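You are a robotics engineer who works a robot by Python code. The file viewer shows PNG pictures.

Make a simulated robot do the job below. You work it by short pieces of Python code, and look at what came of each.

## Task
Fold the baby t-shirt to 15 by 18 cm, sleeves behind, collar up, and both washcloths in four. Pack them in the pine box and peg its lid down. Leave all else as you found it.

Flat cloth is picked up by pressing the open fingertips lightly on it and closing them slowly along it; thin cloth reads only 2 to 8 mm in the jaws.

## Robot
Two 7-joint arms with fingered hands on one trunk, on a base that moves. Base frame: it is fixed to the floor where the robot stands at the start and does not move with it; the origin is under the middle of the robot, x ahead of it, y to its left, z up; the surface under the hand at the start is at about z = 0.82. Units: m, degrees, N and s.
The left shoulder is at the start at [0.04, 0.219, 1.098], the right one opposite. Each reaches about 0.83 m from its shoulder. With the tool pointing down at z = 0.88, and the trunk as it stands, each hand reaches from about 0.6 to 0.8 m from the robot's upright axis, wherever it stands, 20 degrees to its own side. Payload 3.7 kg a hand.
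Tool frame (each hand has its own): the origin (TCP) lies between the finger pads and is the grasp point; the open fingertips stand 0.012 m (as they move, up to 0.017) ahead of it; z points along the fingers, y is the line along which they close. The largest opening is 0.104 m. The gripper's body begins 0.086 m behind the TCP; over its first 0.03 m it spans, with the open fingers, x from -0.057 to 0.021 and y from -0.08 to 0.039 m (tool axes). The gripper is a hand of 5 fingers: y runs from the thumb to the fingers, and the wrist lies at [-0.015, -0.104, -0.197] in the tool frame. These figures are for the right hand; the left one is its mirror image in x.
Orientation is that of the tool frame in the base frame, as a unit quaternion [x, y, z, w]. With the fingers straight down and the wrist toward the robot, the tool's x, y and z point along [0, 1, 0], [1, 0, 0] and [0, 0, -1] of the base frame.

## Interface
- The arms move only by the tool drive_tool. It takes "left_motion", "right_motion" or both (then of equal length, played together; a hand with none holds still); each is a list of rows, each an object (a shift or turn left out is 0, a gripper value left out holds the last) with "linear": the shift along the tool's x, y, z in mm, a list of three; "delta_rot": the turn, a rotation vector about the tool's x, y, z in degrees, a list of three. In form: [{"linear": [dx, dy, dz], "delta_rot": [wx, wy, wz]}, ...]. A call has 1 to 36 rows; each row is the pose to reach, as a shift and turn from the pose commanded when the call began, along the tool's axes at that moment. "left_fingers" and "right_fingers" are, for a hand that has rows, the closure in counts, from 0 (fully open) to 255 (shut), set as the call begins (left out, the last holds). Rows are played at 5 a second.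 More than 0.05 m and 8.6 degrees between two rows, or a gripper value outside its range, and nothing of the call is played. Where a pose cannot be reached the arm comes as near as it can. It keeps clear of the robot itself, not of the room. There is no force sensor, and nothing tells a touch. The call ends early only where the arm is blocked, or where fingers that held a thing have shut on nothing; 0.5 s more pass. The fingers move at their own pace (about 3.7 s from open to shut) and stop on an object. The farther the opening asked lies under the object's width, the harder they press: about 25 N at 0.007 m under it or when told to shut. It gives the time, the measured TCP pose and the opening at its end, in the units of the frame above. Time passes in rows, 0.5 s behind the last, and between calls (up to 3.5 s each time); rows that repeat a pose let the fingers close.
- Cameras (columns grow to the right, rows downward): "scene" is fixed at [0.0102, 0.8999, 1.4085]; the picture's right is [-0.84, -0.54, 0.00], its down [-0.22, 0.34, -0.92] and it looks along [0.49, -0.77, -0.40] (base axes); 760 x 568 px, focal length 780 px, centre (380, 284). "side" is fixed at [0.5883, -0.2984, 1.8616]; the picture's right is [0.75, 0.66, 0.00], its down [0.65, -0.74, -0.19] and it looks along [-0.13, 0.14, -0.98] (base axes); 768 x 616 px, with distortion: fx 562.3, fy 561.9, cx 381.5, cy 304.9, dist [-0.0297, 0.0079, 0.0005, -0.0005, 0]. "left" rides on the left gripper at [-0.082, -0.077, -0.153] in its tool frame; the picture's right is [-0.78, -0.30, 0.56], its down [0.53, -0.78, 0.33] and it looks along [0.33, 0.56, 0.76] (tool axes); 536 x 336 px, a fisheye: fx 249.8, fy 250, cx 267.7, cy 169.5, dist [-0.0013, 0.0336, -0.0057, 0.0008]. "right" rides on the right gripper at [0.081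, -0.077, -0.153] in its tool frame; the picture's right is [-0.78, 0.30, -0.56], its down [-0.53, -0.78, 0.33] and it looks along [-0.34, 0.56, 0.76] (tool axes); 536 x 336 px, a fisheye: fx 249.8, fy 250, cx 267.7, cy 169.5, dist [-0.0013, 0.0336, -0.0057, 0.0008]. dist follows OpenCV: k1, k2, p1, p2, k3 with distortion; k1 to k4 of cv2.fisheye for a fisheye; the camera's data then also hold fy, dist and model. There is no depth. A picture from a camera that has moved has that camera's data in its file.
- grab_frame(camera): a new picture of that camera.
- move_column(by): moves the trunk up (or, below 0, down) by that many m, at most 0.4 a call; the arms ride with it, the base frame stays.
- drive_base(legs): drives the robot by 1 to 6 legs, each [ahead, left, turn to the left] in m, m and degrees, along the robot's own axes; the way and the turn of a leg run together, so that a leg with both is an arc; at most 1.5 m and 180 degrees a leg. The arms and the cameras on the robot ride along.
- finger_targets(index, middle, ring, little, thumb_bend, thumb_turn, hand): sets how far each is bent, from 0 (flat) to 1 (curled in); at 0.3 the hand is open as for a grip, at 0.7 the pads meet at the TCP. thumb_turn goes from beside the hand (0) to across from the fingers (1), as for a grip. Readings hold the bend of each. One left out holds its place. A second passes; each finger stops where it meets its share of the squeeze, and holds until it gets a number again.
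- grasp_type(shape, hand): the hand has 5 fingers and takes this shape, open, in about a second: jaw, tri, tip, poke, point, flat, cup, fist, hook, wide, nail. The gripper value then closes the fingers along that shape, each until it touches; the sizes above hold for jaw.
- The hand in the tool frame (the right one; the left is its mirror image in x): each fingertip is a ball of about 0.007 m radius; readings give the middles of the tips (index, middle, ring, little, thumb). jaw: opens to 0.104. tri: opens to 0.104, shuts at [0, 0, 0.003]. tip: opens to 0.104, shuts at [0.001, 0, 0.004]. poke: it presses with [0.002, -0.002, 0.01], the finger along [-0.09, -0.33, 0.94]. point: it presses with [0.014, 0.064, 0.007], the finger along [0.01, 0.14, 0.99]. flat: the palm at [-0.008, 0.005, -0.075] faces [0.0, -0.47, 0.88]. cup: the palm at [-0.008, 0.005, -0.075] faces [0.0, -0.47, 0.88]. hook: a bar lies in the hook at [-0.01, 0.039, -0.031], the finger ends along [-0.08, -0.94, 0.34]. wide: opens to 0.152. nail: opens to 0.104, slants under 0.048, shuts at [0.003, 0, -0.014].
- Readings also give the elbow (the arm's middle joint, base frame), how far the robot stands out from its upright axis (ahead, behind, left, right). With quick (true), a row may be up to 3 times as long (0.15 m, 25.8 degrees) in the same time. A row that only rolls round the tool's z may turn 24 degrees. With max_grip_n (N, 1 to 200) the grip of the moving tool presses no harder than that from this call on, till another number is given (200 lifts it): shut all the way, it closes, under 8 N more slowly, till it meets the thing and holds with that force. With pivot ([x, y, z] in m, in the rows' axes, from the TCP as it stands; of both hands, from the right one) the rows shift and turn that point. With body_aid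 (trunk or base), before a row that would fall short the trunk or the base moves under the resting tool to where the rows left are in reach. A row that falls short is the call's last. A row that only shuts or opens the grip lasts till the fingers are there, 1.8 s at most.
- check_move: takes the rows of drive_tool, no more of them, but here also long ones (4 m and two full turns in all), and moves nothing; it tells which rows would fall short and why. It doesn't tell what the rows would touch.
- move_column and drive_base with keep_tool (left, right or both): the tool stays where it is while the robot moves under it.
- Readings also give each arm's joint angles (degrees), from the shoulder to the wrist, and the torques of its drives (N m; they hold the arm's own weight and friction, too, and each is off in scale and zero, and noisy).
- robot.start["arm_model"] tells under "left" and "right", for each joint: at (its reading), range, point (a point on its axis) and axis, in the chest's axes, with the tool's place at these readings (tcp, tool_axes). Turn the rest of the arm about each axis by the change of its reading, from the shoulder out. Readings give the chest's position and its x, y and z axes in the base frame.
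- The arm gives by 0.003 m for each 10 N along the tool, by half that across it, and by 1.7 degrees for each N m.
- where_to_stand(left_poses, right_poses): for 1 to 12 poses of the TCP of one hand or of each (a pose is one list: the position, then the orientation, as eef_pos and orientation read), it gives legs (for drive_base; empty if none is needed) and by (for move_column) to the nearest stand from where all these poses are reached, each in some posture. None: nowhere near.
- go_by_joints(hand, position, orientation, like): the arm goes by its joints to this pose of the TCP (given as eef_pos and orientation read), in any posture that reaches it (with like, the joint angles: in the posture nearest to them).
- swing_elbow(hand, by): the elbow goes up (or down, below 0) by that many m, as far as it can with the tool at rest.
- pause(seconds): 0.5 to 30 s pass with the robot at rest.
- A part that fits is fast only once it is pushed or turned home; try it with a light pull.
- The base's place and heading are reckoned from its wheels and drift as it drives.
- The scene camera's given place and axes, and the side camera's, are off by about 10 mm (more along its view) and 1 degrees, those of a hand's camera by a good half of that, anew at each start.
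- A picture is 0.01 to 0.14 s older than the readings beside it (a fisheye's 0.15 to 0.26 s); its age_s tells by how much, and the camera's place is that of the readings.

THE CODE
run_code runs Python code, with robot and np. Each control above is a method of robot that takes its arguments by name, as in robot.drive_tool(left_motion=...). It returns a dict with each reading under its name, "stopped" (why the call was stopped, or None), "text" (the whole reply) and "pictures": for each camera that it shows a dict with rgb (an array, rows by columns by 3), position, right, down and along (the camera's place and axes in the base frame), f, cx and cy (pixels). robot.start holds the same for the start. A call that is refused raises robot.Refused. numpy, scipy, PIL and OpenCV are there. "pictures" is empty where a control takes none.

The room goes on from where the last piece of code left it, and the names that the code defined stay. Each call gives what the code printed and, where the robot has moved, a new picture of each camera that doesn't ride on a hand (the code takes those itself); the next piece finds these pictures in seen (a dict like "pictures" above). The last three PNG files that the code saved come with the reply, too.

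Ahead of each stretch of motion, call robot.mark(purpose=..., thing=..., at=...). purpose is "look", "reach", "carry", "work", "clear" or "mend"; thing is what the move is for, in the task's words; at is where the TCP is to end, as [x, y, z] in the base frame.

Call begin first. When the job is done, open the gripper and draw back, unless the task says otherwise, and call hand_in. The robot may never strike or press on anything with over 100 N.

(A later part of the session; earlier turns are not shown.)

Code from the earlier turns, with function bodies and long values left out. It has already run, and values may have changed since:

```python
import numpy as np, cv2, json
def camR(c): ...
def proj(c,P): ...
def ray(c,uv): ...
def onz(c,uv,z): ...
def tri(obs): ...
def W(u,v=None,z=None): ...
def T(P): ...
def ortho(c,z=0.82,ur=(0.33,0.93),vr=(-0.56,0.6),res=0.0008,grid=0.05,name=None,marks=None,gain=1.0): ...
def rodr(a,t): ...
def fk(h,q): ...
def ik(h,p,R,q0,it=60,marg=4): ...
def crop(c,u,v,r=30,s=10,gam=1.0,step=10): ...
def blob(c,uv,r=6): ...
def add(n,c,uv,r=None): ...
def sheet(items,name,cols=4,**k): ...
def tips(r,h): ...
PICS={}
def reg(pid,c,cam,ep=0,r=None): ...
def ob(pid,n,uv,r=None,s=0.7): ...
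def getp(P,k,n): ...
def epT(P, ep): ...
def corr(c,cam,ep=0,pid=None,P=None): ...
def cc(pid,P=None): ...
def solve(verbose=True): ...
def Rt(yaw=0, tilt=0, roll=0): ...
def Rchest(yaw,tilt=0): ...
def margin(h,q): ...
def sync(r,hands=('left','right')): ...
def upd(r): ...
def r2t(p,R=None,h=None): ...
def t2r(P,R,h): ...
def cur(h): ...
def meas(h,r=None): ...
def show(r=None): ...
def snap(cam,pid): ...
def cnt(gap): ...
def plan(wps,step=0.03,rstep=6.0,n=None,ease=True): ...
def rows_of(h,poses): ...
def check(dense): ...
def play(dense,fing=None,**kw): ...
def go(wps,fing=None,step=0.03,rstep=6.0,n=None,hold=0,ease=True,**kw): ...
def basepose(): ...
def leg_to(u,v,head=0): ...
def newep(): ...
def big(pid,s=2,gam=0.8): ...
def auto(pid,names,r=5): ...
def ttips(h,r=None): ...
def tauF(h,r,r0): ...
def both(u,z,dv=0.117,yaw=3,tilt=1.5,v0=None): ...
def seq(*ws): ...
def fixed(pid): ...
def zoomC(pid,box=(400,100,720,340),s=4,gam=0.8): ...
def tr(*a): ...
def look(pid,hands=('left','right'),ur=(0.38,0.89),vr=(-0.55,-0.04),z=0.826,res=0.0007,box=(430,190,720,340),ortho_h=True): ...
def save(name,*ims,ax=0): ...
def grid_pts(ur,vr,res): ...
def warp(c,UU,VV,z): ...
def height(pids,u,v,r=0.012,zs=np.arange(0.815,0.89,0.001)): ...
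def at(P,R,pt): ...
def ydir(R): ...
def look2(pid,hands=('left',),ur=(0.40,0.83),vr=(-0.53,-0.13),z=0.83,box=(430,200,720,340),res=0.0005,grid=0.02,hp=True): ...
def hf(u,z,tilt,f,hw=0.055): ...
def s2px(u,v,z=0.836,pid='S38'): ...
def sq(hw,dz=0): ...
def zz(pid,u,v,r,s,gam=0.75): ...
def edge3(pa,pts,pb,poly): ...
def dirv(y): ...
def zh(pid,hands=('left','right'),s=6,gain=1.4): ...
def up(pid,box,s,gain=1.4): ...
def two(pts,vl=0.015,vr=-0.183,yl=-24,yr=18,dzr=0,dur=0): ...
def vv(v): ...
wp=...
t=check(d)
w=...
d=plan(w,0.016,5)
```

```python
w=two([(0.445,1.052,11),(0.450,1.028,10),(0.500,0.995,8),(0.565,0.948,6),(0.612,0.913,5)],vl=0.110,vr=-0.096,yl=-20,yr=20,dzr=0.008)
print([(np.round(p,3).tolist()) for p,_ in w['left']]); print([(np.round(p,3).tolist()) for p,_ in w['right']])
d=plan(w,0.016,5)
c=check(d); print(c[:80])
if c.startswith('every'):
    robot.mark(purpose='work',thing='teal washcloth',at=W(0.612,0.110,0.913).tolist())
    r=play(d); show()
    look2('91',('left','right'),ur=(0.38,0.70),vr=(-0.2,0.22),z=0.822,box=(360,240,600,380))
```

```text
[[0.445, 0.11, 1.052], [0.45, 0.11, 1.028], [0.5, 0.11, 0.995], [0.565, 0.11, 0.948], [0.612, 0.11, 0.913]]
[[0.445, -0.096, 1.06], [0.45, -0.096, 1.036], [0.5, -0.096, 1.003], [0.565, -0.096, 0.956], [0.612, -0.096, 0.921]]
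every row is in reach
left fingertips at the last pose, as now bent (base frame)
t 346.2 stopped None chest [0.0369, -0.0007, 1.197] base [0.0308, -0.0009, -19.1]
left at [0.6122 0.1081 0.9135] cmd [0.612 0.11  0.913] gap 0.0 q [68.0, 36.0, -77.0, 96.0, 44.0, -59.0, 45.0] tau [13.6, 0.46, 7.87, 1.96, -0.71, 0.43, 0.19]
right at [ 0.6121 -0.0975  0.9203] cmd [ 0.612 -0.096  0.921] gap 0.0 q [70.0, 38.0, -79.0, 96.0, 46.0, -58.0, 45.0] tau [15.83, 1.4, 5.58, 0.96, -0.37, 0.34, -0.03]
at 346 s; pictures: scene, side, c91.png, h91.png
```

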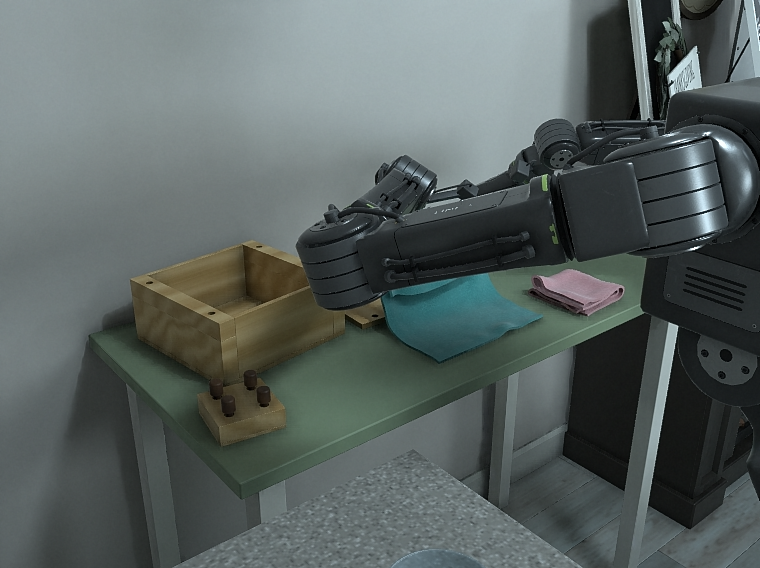

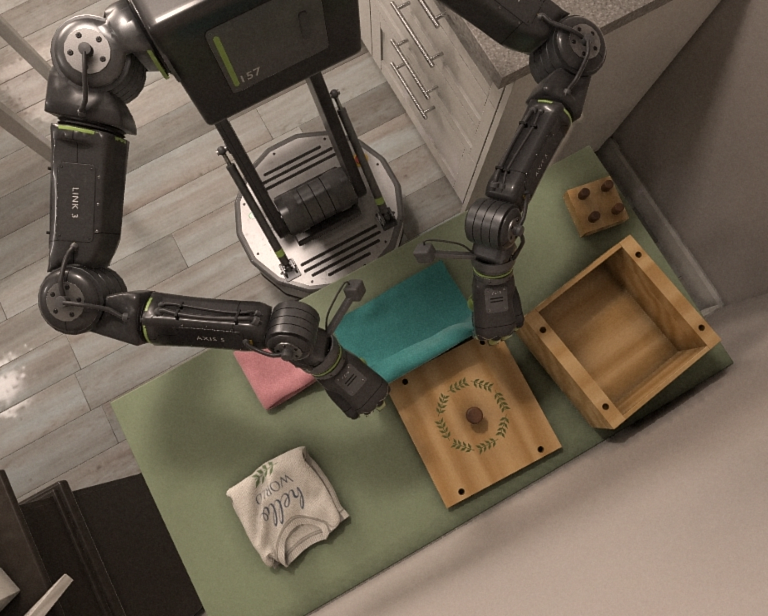

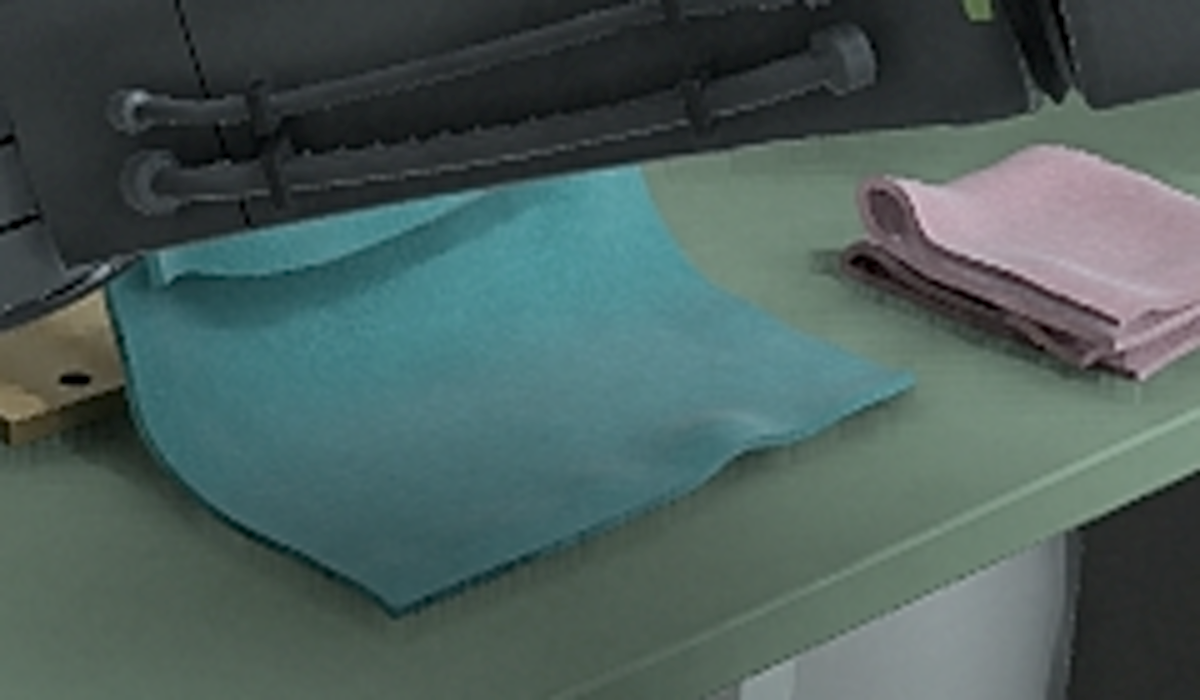

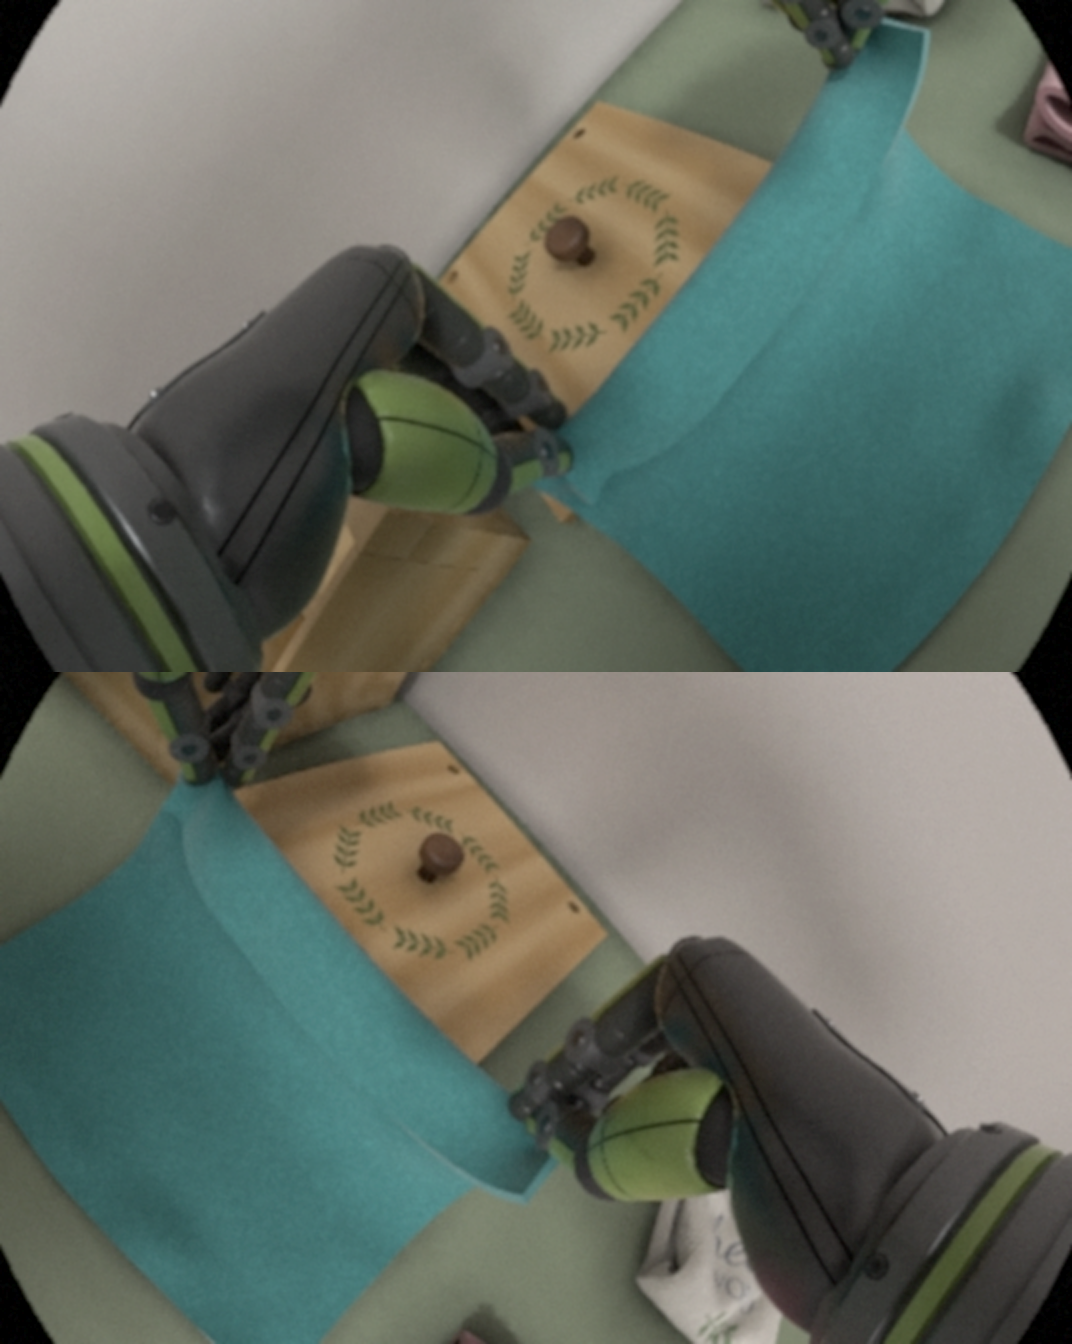

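```python
save('a.png',up('C91',(370,270,560,375),6))
save('b.png',up('S91',(310,250,500,400),6))
print(T(onz(PICS['C91']['c'],(360+397/5,240+612/5),0.822)), T(onz(PICS['C91']['c'],(360+913/5,240+380/5),0.822)))
```

```text
[0.4683 0.1432 0.822 ] [ 0.4791 -0.1024  0.822 ]
at 346 s; pictures: a.png, b.png
```

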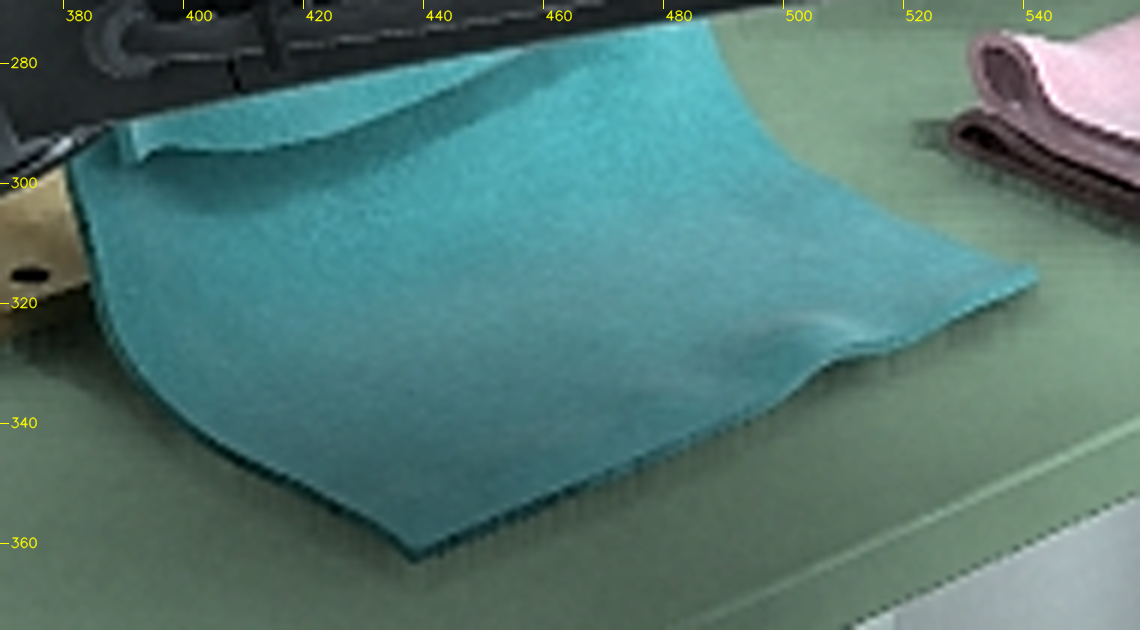

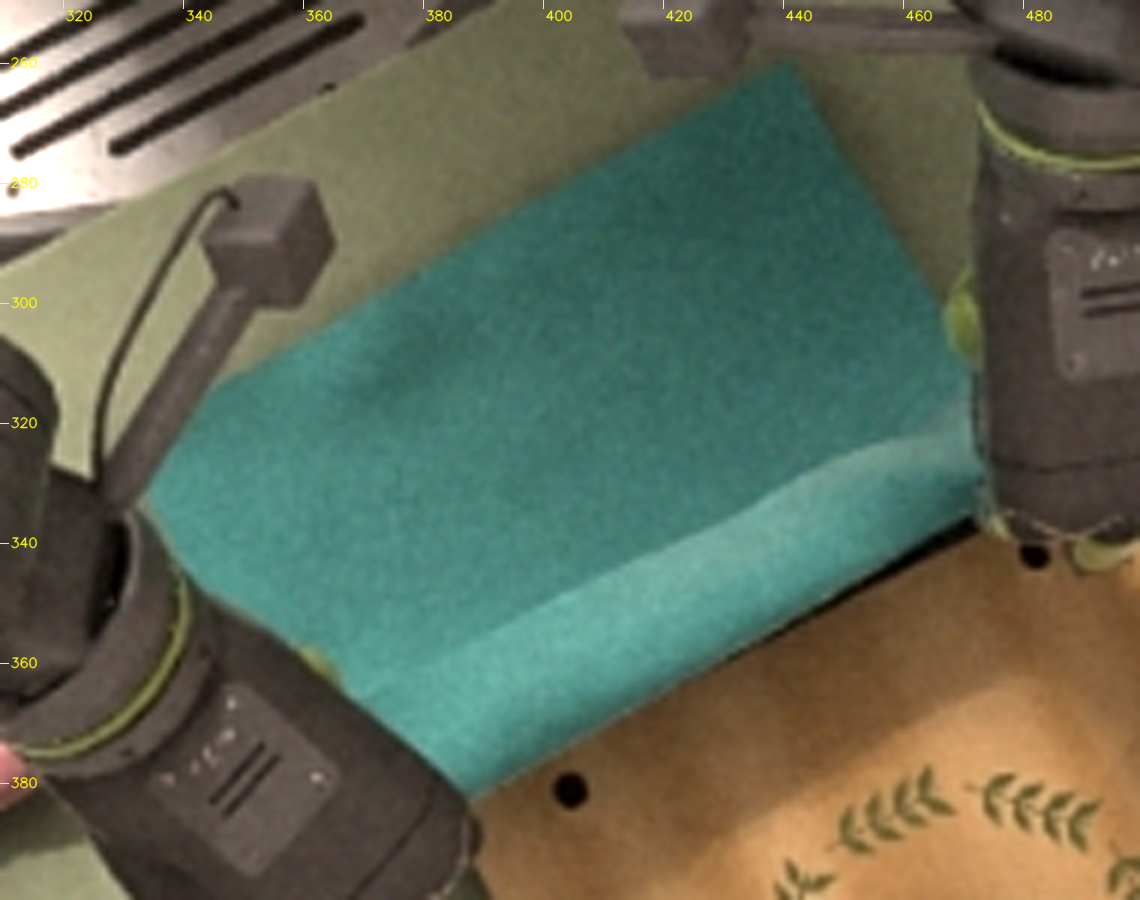

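```python
print(T(onz(PICS['S91']['c'],(440.5,259),0.822)))
tr(('L91',(297,251)),('R91',(88,74)),('C91',(392.5,296)))
tr(('L91',(464,16.5)),('R91',(263,263)))
save('a.png',up('L91',(250,190,340,280),7),up('R91',(60,30,150,120),7),ax=1)
save('b.png',up('L91',(400,0,490,90),7),up('R91',(210,190,300,280),7),ax=1)
```

```text
[0.4533 0.1568 0.822 ]
[0.593  0.1143 0.8788] [[1.9, -3.3], [-1.6, -2.8], [0.0, 1.0]]
[ 0.579  -0.1094  0.9245] [[0.2, 0.1], [0.2, -0.2]]
at 346 s; pictures: a.png, b.png
```

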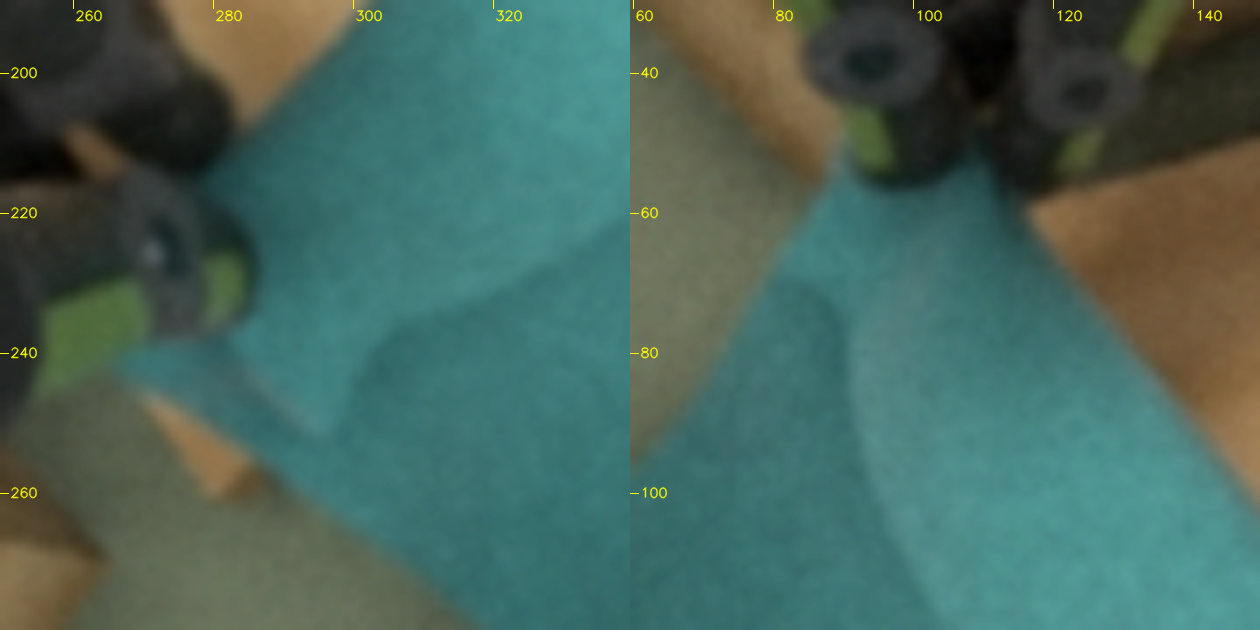

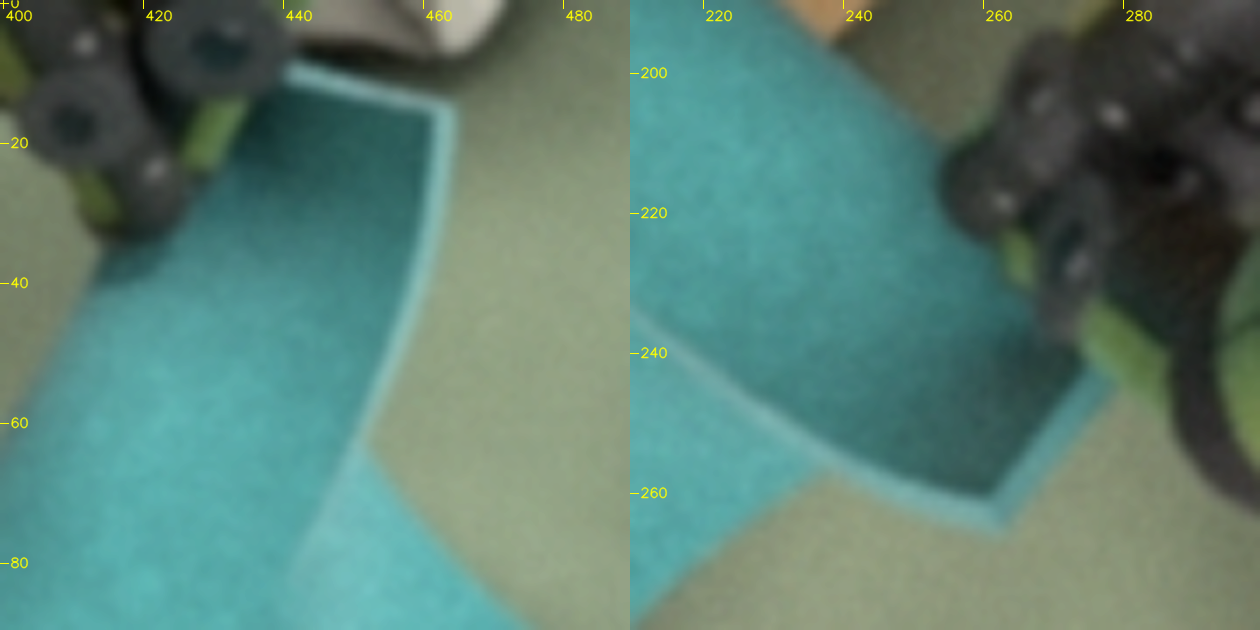

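```python
fixed('92')
tr(('S92',(440.5,259)),('C92',(439,361)))
a=ortho(PICS['S92']['c'],z=0.823,ur=(0.38,0.66),vr=(-0.18,0.22),res=0.0005,grid=0.02)
b=ortho(PICS['C92']['c'],z=0.823,ur=(0.38,0.66),vr=(-0.18,0.22),res=0.0005,grid=0.02)
save('a.png',a,b,ax=0)
snap('left','L92');snap('right','R92')
a=ortho(PICS['L92']['c'],z=0.823,ur=(0.38,0.66),vr=(-0.18,0.22),res=0.0005,grid=0.02)
b=ortho(PICS['R92']['c'],z=0.823,ur=(0.38,0.66),vr=(-0.18,0.22),res=0.0005,grid=0.02)
save('b.png',a,b,ax=0)
```

```text
[0.4584 0.1331 0.8259] [[0.3, 0.1], [0.5, 0.0]]
at 346 s; pictures: a.png, b.png
```

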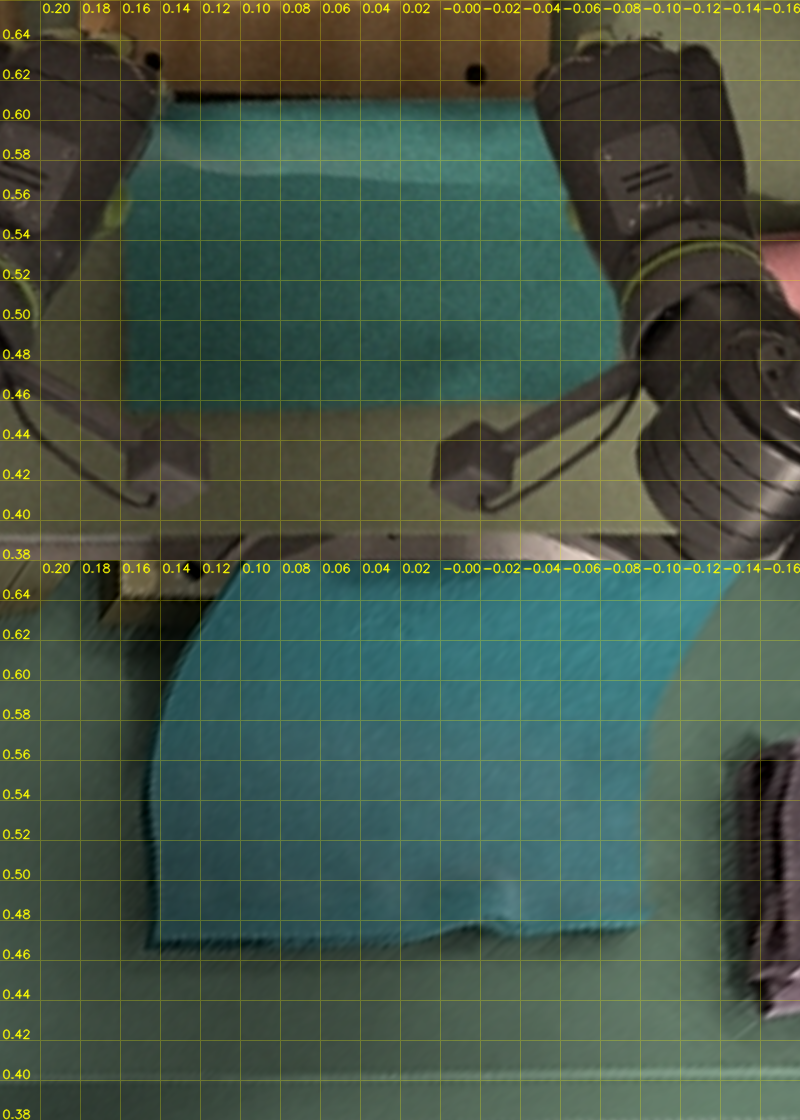

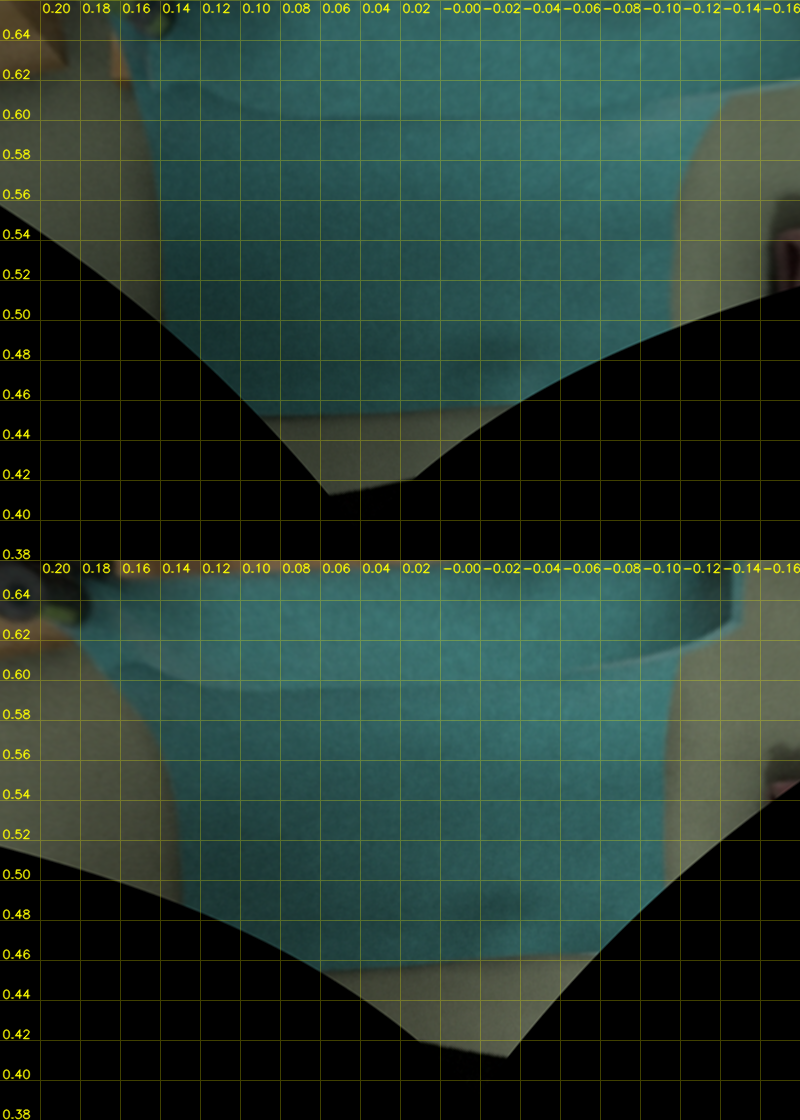

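```python
def om(pid,z=0.823,ur=(0.38,0.66),vr=(-0.18,0.22),res=0.0005,grid=0.02,gain=1.3,**k): return ortho(cc(pid),z=z,ur=ur,vr=vr,res=res,grid=grid,gain=gain,**k)
save('a.png',om('S92'),om('C92'),ax=0)
save('b.png',om('L92'),om('R92'),ax=0)
print(T(onz(cc('C92'),(439,361),0.823)),T(onz(cc('C92'),(542.5,315.5),0.823)))
```

```text
[0.4626 0.13   0.823 ] [ 0.4697 -0.1151  0.823 ]
at 346 s; pictures: a.png, b.png
```

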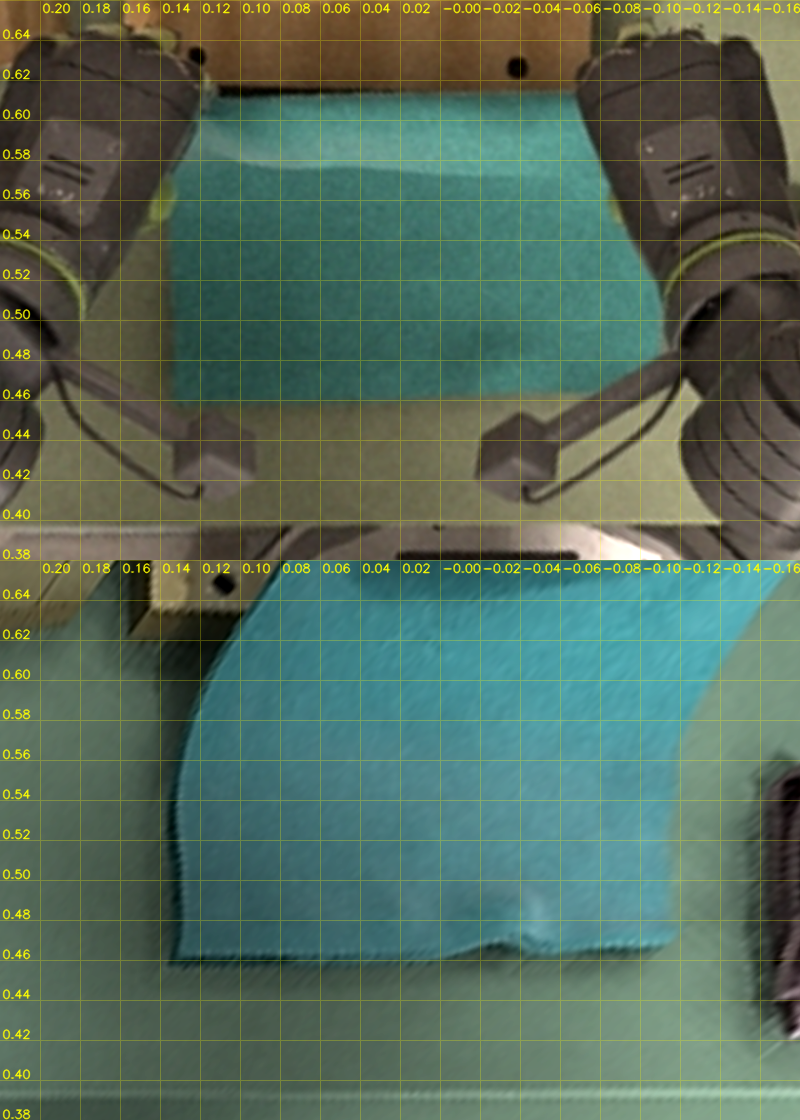

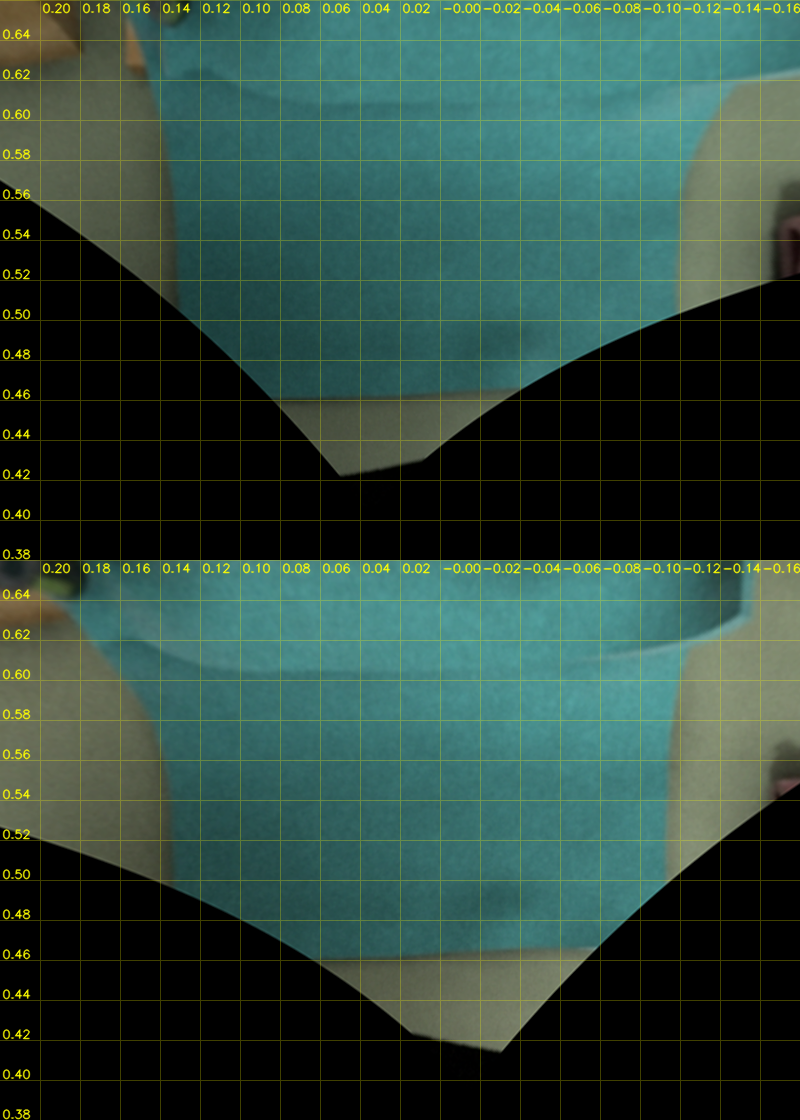

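```python
w=two([(0.578,0.914,0),(0.540,0.905,-7),(0.510,0.887,-13),(0.495,0.868,-16)],vl=0.110,vr=-0.098,yl=-20,yr=20,dzr=0.002)
d=plan(w,0.014,4)
c=check(d); print(c[:200])
if c.startswith('every'):
    robot.mark(purpose='work',thing='teal washcloth',at=W(0.495,0.110,0.868).tolist())
    r=play(d); show()
    look2('93',('left','right'),ur=(0.38,0.70),vr=(-0.2,0.22),z=0.822,box=(360,240,600,380))
```

```text
every row is in reach
left fingertips at the last pose, as now bent (base frame): [[0.5, -0.065, 0.863], [0.506, -0.048, 0.866], [0.516, -0.035, 0.87], [0.53, -0.026, 0.881], [0.491, -0.052, 0.868]]
r
t 349.4 stopped None chest [0.0363, -0.0004, 1.1985] base [0.0308, -0.0009, -19.1]
left at [0.495  0.1088 0.8689] cmd [0.495 0.11  0.868] gap 0.0 q [66.0, 36.0, -79.0, 105.0, 54.0, -76.0, 48.0] tau [13.04, 0.33, 7.45, 1.82, -0.45, 0.14, 0.12]
right at [ 0.4954 -0.0989  0.87  ] cmd [ 0.495 -0.098  0.87 ] gap 0.0 q [68.0, 38.0, -82.0, 105.0, 56.0, -74.0, 48.0] tau [14.78, 0.96, 5.07, 0.99, -0.12, 0.09, -0.04]
at 349 s; pictures: scene, side, c93.png, h93.png
```

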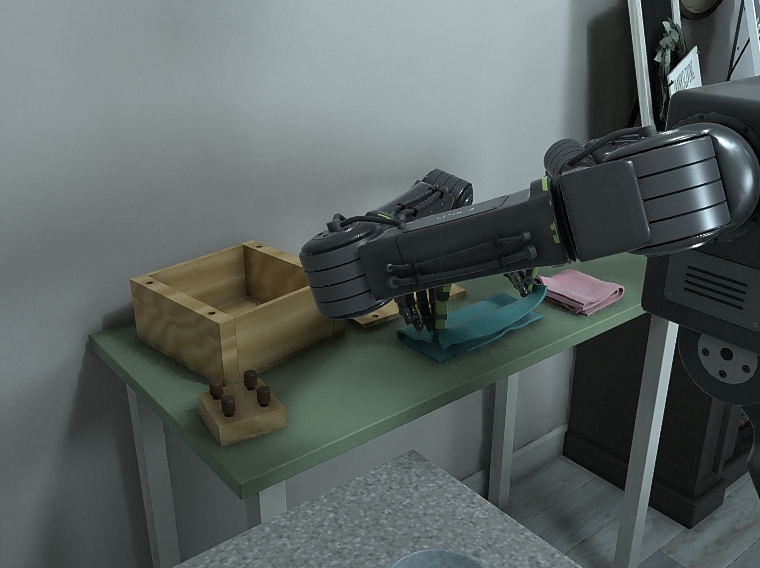

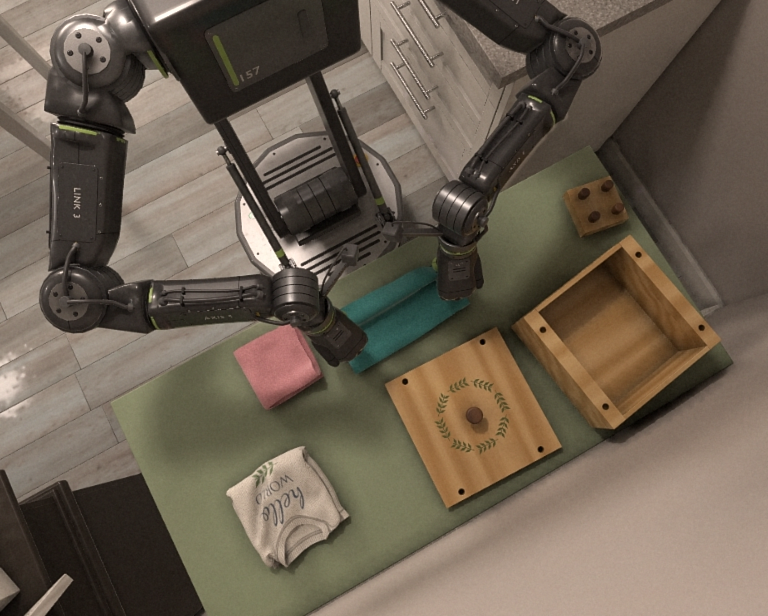

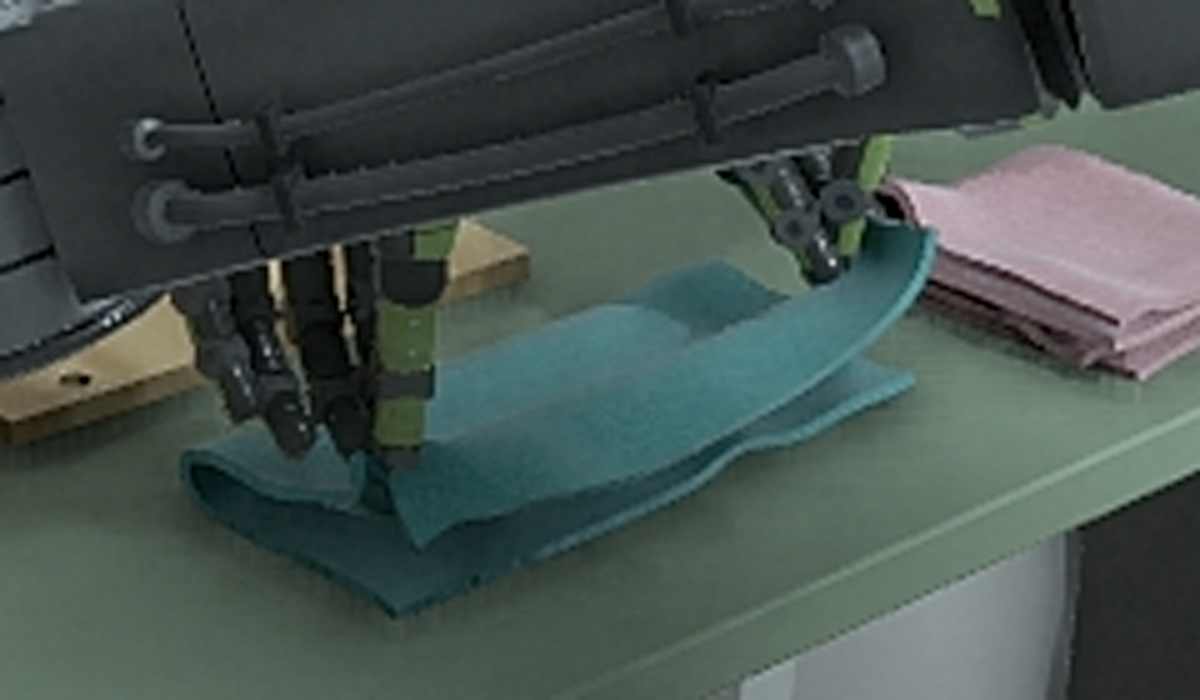

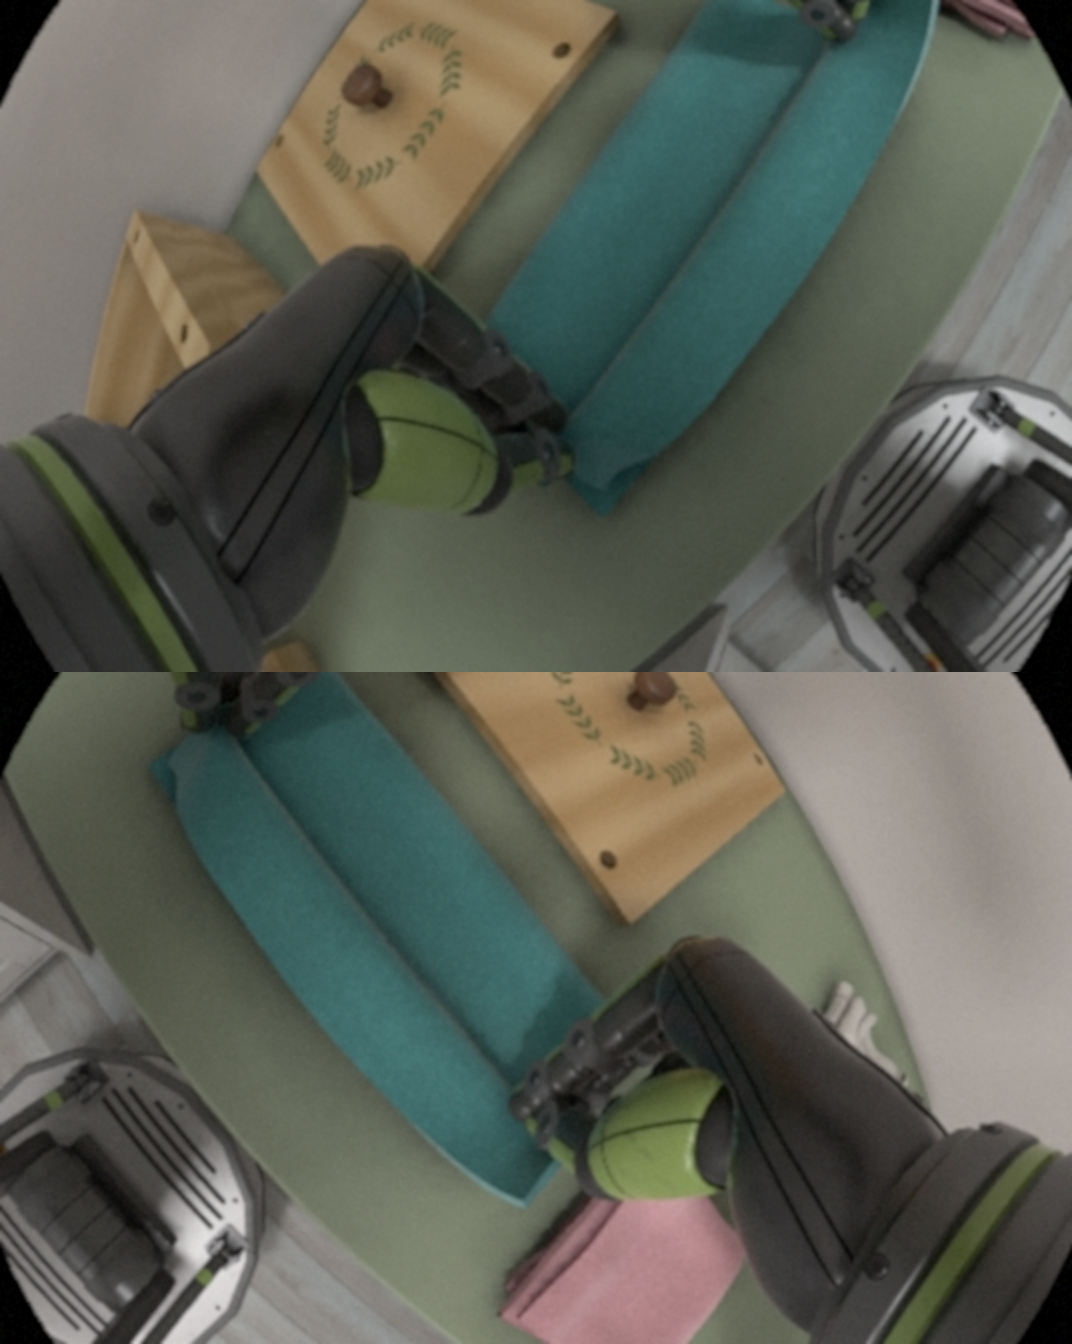

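```python
save('a.png',om('S93',z=0.835),om('L93',z=0.835),om('R93',z=0.835),ax=0)
tr(('L93',(300,243)),('R93',(85,47)),('C93',(444.5,349)))
tr(('R93',(262,266)),('C93',(547,286.5)))
print(T(onz(cc('C93'),(360+184/5,240+470/5),0.835)))
```

```text
[0.4674 0.1159 0.837 ] [[2.1, -0.3], [0.0, -1.1], [-0.5, -0.1]]
[ 0.4649 -0.1144  0.8788] [[-0.0, -0.3], [0.2, -0.1]]
[0.5535 0.1377 0.835 ]
at 349 s; pictures: a.png
```

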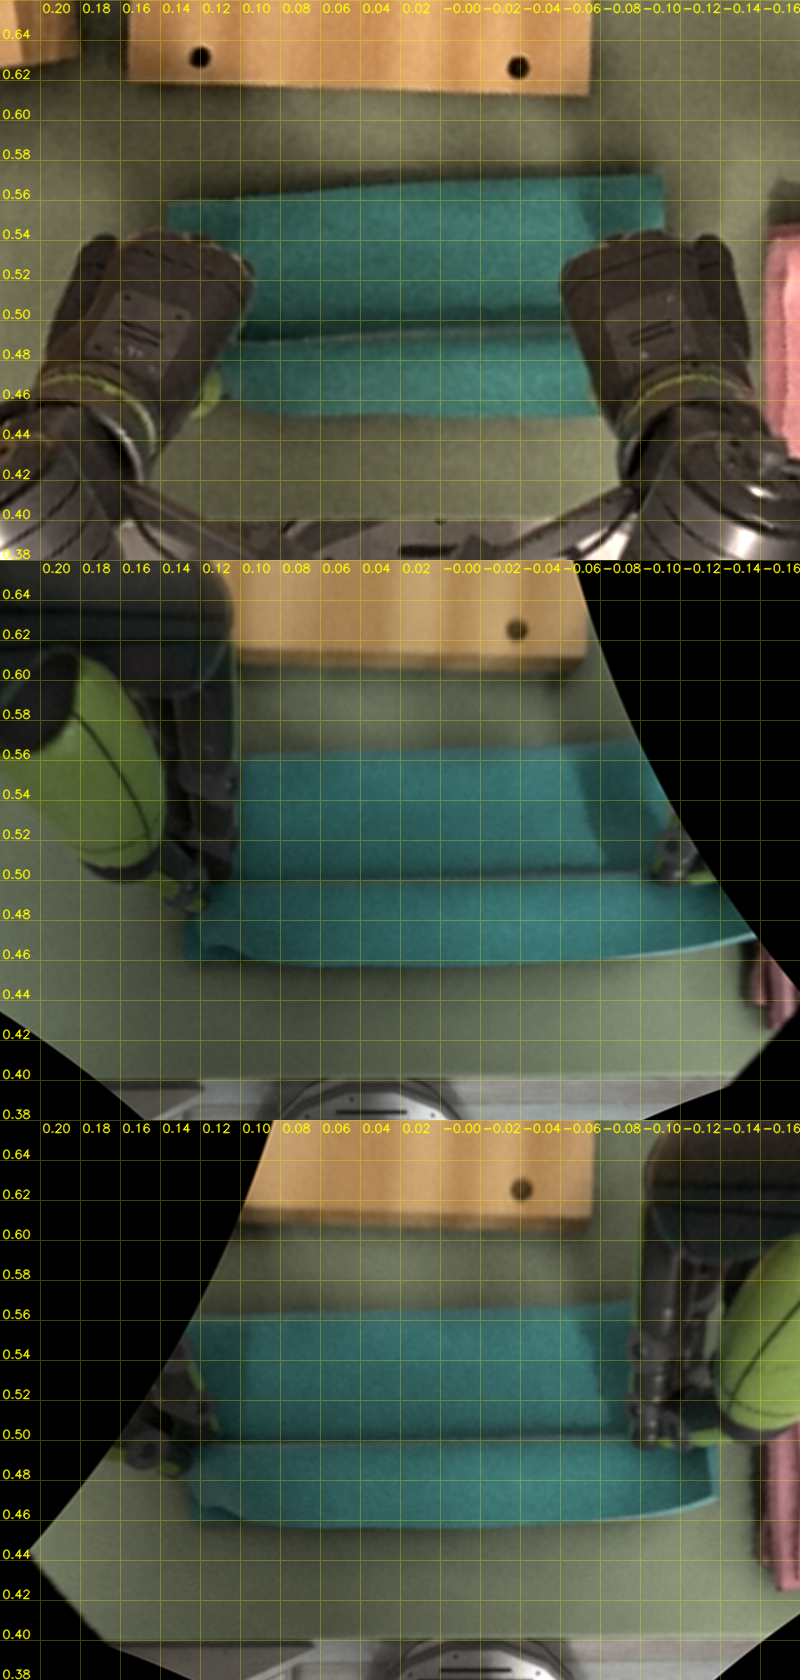

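```python
w={'left':[((0.508,0.111,0.867),Rt(-20,-14)),((0.518,0.111,0.857),Rt(-20,-11)),((0.520,0.111,0.846),Rt(-20,-8))],
   'right':[((0.507,-0.098,0.868),Rt(20,-14)),((0.516,-0.098,0.858),Rt(20,-11)),((0.518,-0.098,0.846),Rt(20,-8))]}
d=plan(w,0.008,3)
robot.mark(purpose='work',thing='teal washcloth',at=W(0.52,0.111,0.846).tolist())
r=play(d); show()
look2('94',('left','right'),box=(360,240,600,380),hp=False)
save('a.png',om('S94',z=0.835),om('L94',z=0.833),om('R94',z=0.833),ax=0)
```

```text
t 351.5 stopped None chest [0.0359, -0.0, 1.1973] base [0.0307, -0.0009, -19.1]
left at [0.5201 0.1094 0.8471] cmd [0.52  0.111 0.846] gap 0.0 q [63.0, 37.0, -81.0, 104.0, 45.0, -68.0, 50.0] tau [11.79, 0.38, 6.83, 1.22, -0.72, 0.21, 0.04]
right at [ 0.519  -0.0994  0.8468] cmd [ 0.518 -0.098  0.846] gap 0.0 q [65.0, 39.0, -84.0, 104.0, 46.0, -65.0, 51.0] tau [13.36, 1.07, 4.82, 0.72, -0.31, 0.21, -0.11]
at 351 s; pictures: scene, side, c94.png, a.png
```

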